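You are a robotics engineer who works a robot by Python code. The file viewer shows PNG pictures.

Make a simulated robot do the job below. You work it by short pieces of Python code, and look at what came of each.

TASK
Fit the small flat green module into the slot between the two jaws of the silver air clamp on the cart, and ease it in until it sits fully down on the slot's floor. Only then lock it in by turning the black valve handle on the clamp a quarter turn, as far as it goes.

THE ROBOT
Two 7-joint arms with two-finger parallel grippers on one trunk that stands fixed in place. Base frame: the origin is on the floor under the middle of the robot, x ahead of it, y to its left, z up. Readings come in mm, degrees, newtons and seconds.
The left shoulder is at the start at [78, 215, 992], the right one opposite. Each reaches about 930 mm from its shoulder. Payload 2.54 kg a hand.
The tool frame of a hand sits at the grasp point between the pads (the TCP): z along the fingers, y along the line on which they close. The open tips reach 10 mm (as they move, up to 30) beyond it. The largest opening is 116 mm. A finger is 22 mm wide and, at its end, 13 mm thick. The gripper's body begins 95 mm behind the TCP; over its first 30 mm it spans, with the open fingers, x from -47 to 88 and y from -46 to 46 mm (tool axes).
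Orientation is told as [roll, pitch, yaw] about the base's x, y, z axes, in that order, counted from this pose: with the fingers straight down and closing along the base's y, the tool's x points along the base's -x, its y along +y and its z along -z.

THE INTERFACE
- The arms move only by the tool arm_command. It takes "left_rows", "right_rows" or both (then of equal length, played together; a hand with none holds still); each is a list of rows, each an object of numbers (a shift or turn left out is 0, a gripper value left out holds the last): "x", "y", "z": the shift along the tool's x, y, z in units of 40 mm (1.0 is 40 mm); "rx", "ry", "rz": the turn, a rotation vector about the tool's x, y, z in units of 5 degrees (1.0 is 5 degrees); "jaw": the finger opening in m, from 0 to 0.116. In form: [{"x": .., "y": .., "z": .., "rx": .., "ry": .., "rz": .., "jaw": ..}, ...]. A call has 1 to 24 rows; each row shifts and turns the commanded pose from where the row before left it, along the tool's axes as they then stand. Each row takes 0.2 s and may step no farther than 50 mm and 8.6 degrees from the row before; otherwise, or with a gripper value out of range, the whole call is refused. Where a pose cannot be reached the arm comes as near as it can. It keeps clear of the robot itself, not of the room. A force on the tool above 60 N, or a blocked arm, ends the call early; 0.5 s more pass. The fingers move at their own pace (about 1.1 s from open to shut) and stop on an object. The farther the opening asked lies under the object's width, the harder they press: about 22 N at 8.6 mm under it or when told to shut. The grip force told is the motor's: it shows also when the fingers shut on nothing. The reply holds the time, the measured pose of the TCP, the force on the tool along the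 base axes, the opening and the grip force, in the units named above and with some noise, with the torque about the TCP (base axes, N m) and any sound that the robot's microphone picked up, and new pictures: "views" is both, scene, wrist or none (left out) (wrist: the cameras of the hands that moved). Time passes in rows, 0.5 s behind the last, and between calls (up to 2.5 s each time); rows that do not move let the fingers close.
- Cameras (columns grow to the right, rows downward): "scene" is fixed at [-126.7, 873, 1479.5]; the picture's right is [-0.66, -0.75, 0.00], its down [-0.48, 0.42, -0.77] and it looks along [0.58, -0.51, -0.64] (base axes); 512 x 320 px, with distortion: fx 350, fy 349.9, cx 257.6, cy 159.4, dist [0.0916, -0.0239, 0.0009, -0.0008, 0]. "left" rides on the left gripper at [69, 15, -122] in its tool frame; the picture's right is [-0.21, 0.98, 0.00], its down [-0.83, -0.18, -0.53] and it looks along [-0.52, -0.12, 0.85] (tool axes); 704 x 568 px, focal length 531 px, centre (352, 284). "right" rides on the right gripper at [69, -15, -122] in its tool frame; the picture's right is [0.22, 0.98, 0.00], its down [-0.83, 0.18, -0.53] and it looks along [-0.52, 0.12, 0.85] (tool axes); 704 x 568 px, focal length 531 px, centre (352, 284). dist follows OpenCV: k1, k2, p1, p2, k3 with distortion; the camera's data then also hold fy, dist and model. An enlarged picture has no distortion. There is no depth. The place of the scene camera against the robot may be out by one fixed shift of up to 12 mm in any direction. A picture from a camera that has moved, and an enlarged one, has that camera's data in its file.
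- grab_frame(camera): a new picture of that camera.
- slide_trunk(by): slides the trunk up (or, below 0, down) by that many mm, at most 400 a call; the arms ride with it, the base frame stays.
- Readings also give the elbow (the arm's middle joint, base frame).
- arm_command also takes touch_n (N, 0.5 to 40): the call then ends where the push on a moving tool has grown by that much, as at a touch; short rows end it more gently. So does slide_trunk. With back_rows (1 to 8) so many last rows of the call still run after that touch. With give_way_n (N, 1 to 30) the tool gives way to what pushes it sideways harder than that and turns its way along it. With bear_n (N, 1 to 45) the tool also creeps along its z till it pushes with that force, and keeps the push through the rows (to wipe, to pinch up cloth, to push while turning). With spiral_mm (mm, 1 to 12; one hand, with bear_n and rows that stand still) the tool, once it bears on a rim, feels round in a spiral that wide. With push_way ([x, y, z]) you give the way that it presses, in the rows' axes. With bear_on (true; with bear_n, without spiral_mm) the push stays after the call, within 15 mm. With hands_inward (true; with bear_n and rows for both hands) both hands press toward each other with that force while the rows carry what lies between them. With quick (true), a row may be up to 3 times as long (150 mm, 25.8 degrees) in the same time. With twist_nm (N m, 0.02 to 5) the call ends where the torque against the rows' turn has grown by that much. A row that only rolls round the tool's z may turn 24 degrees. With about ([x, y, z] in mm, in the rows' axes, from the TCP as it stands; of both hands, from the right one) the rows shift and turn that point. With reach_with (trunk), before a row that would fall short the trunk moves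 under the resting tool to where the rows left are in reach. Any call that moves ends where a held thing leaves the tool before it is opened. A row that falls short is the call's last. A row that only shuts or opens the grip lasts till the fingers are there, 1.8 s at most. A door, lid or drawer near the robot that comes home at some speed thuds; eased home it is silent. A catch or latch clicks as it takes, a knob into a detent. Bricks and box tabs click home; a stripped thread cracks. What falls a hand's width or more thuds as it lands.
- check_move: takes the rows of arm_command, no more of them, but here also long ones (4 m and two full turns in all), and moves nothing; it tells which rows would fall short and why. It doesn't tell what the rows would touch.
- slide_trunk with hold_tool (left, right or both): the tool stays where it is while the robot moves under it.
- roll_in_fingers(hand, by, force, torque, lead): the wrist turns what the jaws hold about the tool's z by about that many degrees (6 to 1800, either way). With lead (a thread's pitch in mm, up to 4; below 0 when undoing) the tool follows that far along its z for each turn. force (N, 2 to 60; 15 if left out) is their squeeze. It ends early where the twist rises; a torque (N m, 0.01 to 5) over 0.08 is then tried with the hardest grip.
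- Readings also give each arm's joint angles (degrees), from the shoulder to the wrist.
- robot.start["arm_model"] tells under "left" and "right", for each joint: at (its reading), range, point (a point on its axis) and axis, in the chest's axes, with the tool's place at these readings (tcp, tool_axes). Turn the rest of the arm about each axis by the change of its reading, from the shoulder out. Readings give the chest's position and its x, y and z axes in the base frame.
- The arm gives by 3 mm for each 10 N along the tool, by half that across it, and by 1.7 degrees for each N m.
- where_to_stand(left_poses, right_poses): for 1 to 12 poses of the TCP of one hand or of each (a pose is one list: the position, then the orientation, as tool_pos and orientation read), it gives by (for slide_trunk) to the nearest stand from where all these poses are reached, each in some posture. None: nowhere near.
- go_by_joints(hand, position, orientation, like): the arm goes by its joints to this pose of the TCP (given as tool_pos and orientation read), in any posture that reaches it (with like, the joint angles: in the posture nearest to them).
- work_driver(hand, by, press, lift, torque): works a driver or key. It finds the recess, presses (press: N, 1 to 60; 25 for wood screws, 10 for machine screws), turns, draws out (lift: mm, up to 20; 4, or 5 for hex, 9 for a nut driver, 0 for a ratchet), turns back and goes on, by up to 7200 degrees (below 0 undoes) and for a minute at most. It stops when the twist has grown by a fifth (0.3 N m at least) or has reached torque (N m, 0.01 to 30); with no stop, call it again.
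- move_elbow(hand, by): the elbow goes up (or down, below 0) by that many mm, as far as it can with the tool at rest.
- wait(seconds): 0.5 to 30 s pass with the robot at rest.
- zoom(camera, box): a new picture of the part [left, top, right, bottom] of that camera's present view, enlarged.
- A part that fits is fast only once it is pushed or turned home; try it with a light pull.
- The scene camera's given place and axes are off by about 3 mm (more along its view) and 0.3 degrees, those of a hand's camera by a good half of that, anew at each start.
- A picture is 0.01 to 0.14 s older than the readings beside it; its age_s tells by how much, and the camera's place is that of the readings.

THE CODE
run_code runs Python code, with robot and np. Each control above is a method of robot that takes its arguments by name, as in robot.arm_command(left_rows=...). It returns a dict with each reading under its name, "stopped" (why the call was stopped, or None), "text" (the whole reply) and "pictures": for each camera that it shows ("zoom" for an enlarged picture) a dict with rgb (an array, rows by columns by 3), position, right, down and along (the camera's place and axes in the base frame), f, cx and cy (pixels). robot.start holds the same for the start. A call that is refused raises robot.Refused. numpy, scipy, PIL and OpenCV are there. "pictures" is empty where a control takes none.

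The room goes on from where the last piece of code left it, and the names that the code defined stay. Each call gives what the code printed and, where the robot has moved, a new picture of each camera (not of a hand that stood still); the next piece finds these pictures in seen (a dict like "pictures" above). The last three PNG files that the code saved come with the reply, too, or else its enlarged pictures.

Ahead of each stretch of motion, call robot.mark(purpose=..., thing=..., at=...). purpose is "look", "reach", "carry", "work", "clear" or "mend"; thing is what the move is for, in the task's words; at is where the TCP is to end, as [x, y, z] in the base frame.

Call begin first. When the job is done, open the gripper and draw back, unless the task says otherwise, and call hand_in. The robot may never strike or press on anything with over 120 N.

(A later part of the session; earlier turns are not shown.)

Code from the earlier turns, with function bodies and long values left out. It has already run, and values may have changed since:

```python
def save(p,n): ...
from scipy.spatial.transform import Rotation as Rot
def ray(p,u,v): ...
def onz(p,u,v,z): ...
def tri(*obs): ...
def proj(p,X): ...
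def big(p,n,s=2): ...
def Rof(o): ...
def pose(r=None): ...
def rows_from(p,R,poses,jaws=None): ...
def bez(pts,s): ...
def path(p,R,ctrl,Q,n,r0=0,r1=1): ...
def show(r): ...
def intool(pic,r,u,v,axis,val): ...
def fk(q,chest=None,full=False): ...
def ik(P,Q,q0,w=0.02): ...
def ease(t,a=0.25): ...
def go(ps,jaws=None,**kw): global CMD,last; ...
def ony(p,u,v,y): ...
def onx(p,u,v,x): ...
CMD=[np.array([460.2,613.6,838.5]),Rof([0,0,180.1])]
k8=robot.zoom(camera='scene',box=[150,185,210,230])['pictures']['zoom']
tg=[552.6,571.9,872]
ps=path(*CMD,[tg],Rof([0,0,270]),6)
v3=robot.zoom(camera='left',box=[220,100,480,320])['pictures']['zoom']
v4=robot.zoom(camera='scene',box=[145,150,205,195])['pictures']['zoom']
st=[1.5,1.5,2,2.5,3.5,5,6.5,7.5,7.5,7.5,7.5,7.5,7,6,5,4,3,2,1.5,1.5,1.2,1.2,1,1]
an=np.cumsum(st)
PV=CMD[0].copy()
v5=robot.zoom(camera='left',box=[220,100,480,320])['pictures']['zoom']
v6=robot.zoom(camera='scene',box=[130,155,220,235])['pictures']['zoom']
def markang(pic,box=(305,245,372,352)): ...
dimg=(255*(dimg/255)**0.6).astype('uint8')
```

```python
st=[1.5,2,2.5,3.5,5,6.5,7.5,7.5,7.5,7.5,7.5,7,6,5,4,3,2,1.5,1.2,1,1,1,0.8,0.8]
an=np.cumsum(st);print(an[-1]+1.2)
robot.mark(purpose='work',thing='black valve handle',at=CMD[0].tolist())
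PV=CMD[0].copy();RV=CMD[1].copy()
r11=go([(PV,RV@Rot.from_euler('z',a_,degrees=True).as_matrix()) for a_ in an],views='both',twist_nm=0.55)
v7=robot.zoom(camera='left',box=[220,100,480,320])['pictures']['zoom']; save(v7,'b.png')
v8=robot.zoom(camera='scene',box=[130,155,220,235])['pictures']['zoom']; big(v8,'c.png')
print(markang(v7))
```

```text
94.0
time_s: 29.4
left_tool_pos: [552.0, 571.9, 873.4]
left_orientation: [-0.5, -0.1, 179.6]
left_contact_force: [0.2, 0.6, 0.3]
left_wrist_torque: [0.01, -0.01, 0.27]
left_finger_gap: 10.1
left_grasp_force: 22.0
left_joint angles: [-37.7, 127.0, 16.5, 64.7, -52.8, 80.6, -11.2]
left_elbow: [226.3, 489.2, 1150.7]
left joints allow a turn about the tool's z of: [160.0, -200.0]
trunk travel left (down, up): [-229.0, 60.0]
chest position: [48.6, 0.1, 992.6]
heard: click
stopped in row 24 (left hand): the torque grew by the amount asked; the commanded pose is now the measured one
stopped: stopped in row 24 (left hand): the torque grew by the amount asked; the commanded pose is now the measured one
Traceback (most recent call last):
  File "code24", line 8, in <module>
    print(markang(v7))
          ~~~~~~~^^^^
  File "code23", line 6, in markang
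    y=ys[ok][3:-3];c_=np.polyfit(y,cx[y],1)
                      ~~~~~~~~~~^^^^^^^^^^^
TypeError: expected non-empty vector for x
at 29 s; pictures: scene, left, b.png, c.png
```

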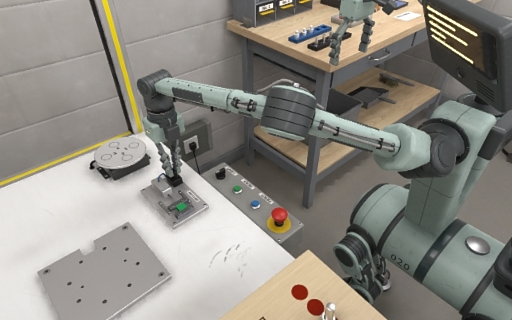

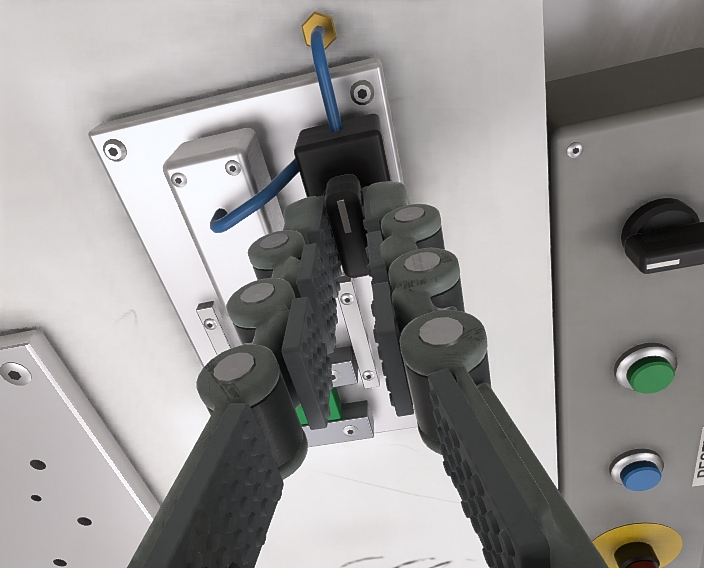

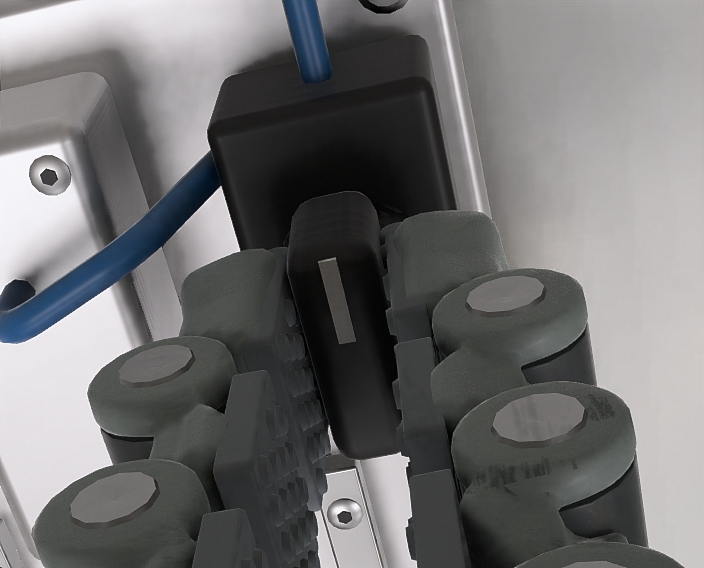

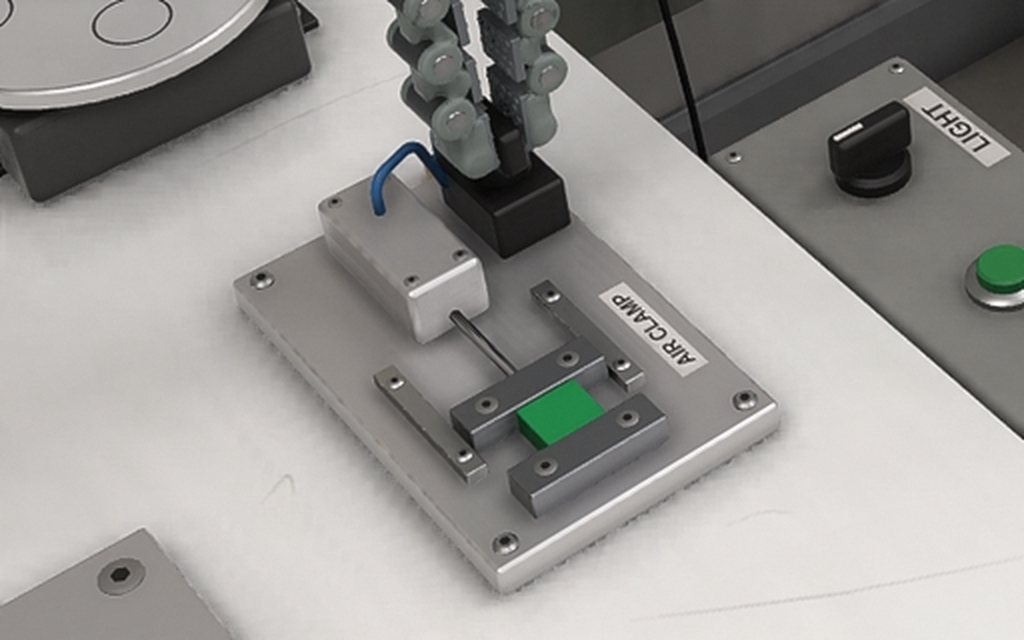

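```python
tg=[520,575,985]
robot.mark(purpose='clear',thing='black valve handle',at=tg)
ps=[(CMD[0].copy(),CMD[1])]+path(*CMD,[[552,572,925],[548,572,955],tg],Rof([0,0,180]),8)
r12=go(ps,[0.022]*5+[0.06]*4,views='both')
f1=robot.zoom(camera='left',box=[180,10,480,290])['pictures']['zoom']; big(f1,'b.png')
f2=robot.zoom(camera='scene',box=[130,155,220,235])['pictures']['zoom']; big(f2,'c.png')
f3=robot.zoom(camera='scene',box=[150,185,210,230])['pictures']['zoom']; big(f3,'a.png')
```

```text
time_s: 32.0
left_tool_pos: [519.9, 577.8, 983.0]
left_orientation: [0.0, -0.1, 179.7]
left_contact_force: [-0.6, 0.2, 0.9]
left_wrist_torque: [-0.01, 0.01, -0.02]
left_finger_gap: 59.5
left_grasp_force: 0.1
left_joint angles: [-26.2, 129.2, 15.0, 61.2, -52.0, 93.3, -13.6]
left_elbow: [194.5, 480.9, 1187.6]
left joints allow a turn about the tool's z of: [160.0, -200.0]
trunk travel left (down, up): [-229.0, 60.0]
chest position: [48.6, -0.0, 992.6]
stopped: None
at 32 s; pictures: scene, left, b.png, c.png, a.png
```

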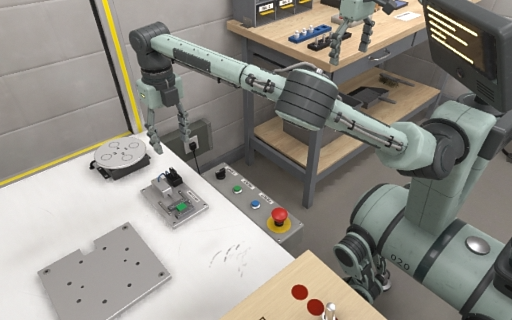

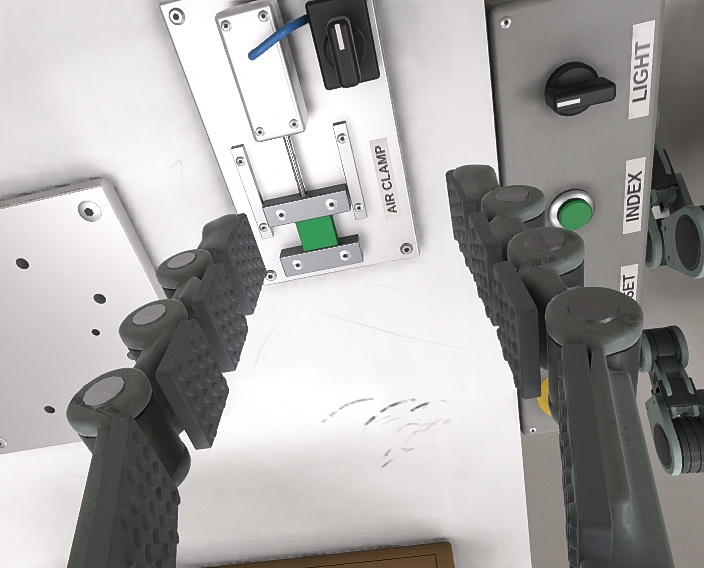

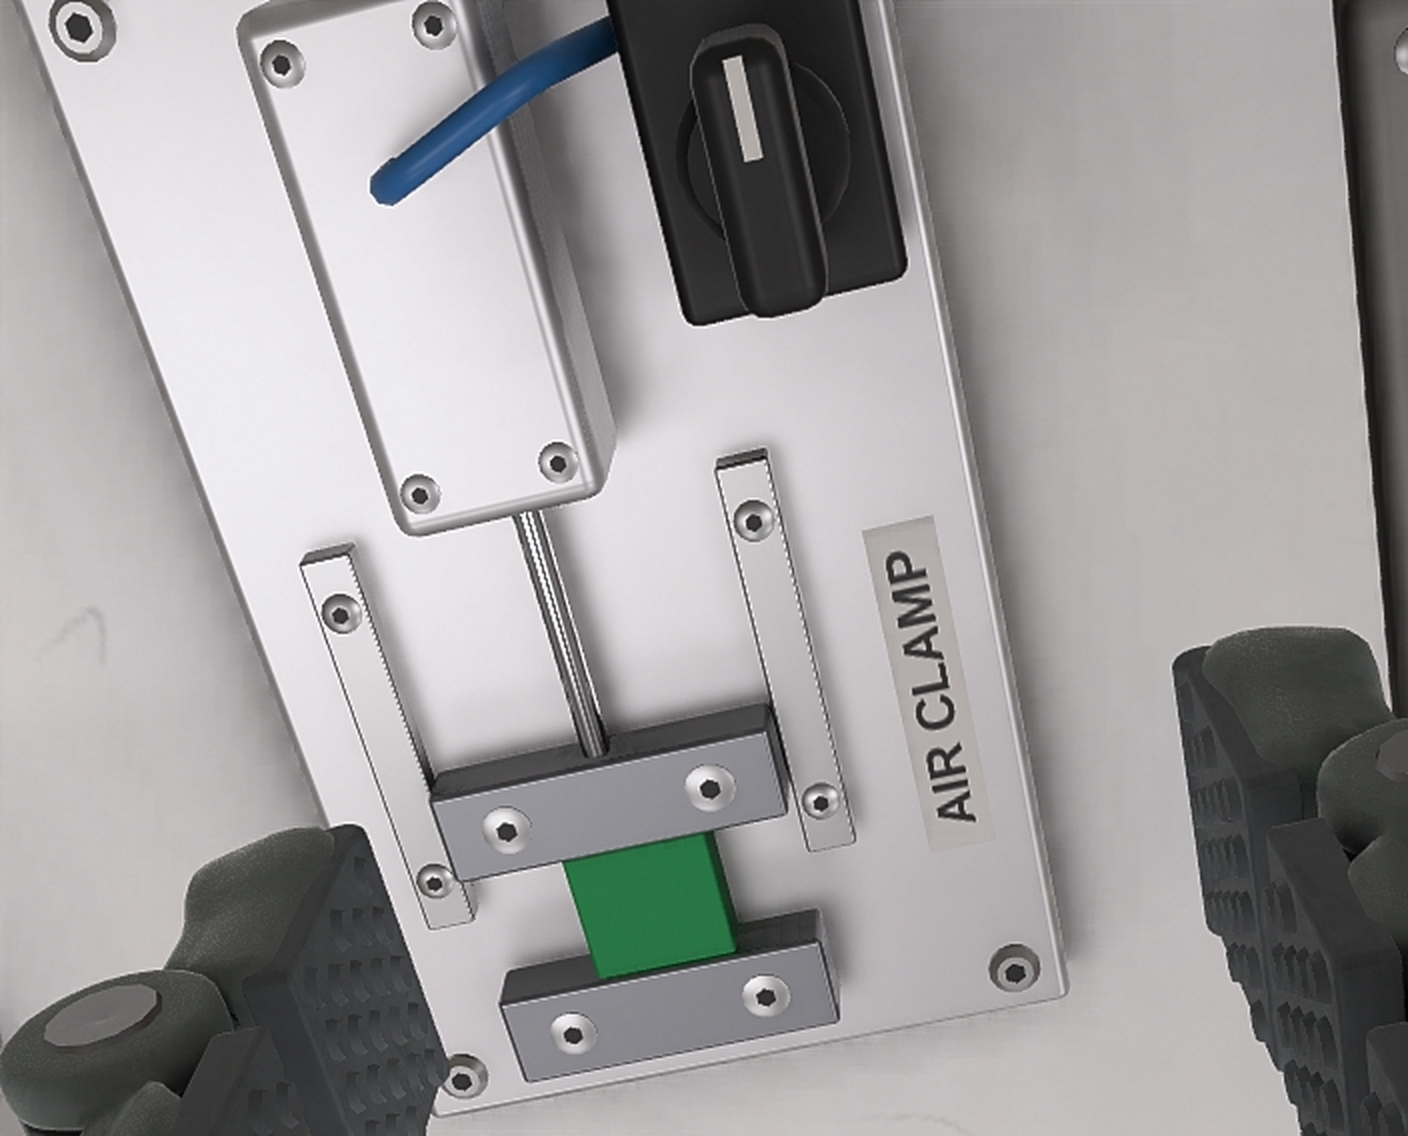

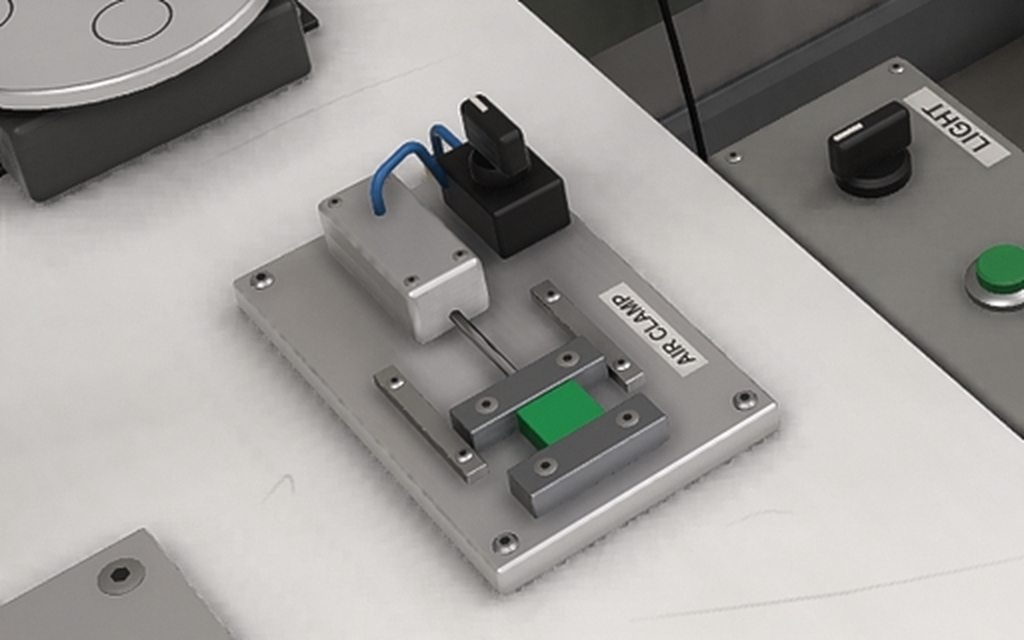

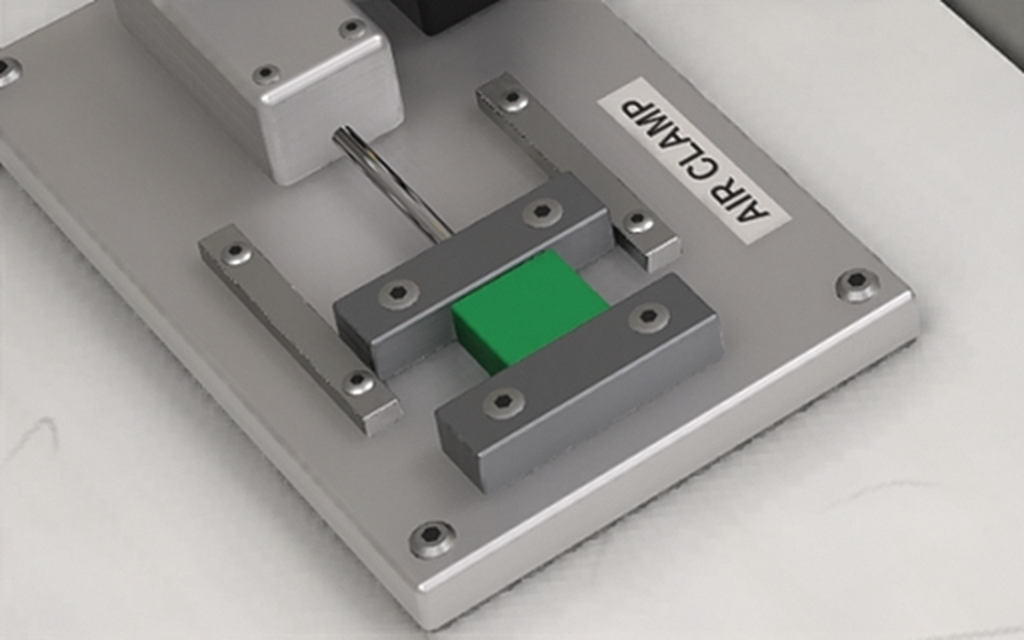

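```python
A=onz(f1,732/2,57/2,858);B=onz(f1,754/2,160/2,858);print('handle',np.degrees(np.arctan2(*(A-B)[1::-1])))
A=onz(f1,754/2,523/2,817);B=onz(f1,821/2,804/2,817);print('rail',np.degrees(np.arctan2(*(A-B)[1::-1])))
print('gap',onz(f1,786/2,814/2,822)[0]-onz(f1,822/2,940/2,822)[0])
print('corner before/after',onz(k8,539/2,237/2,819.5),onz(f3,551/2,248/2,819.5))
```

```text
handle -0.2852330628211218
rail 0.009337110935830138
gap 20.959433340274643
corner before/after [469.33 603.12 819.5 ] [465.56 602.97 819.5 ]
at 32 s; pictures: none, as the robot has not moved
```

Request:
hand_in()

```text
Handed in.
```

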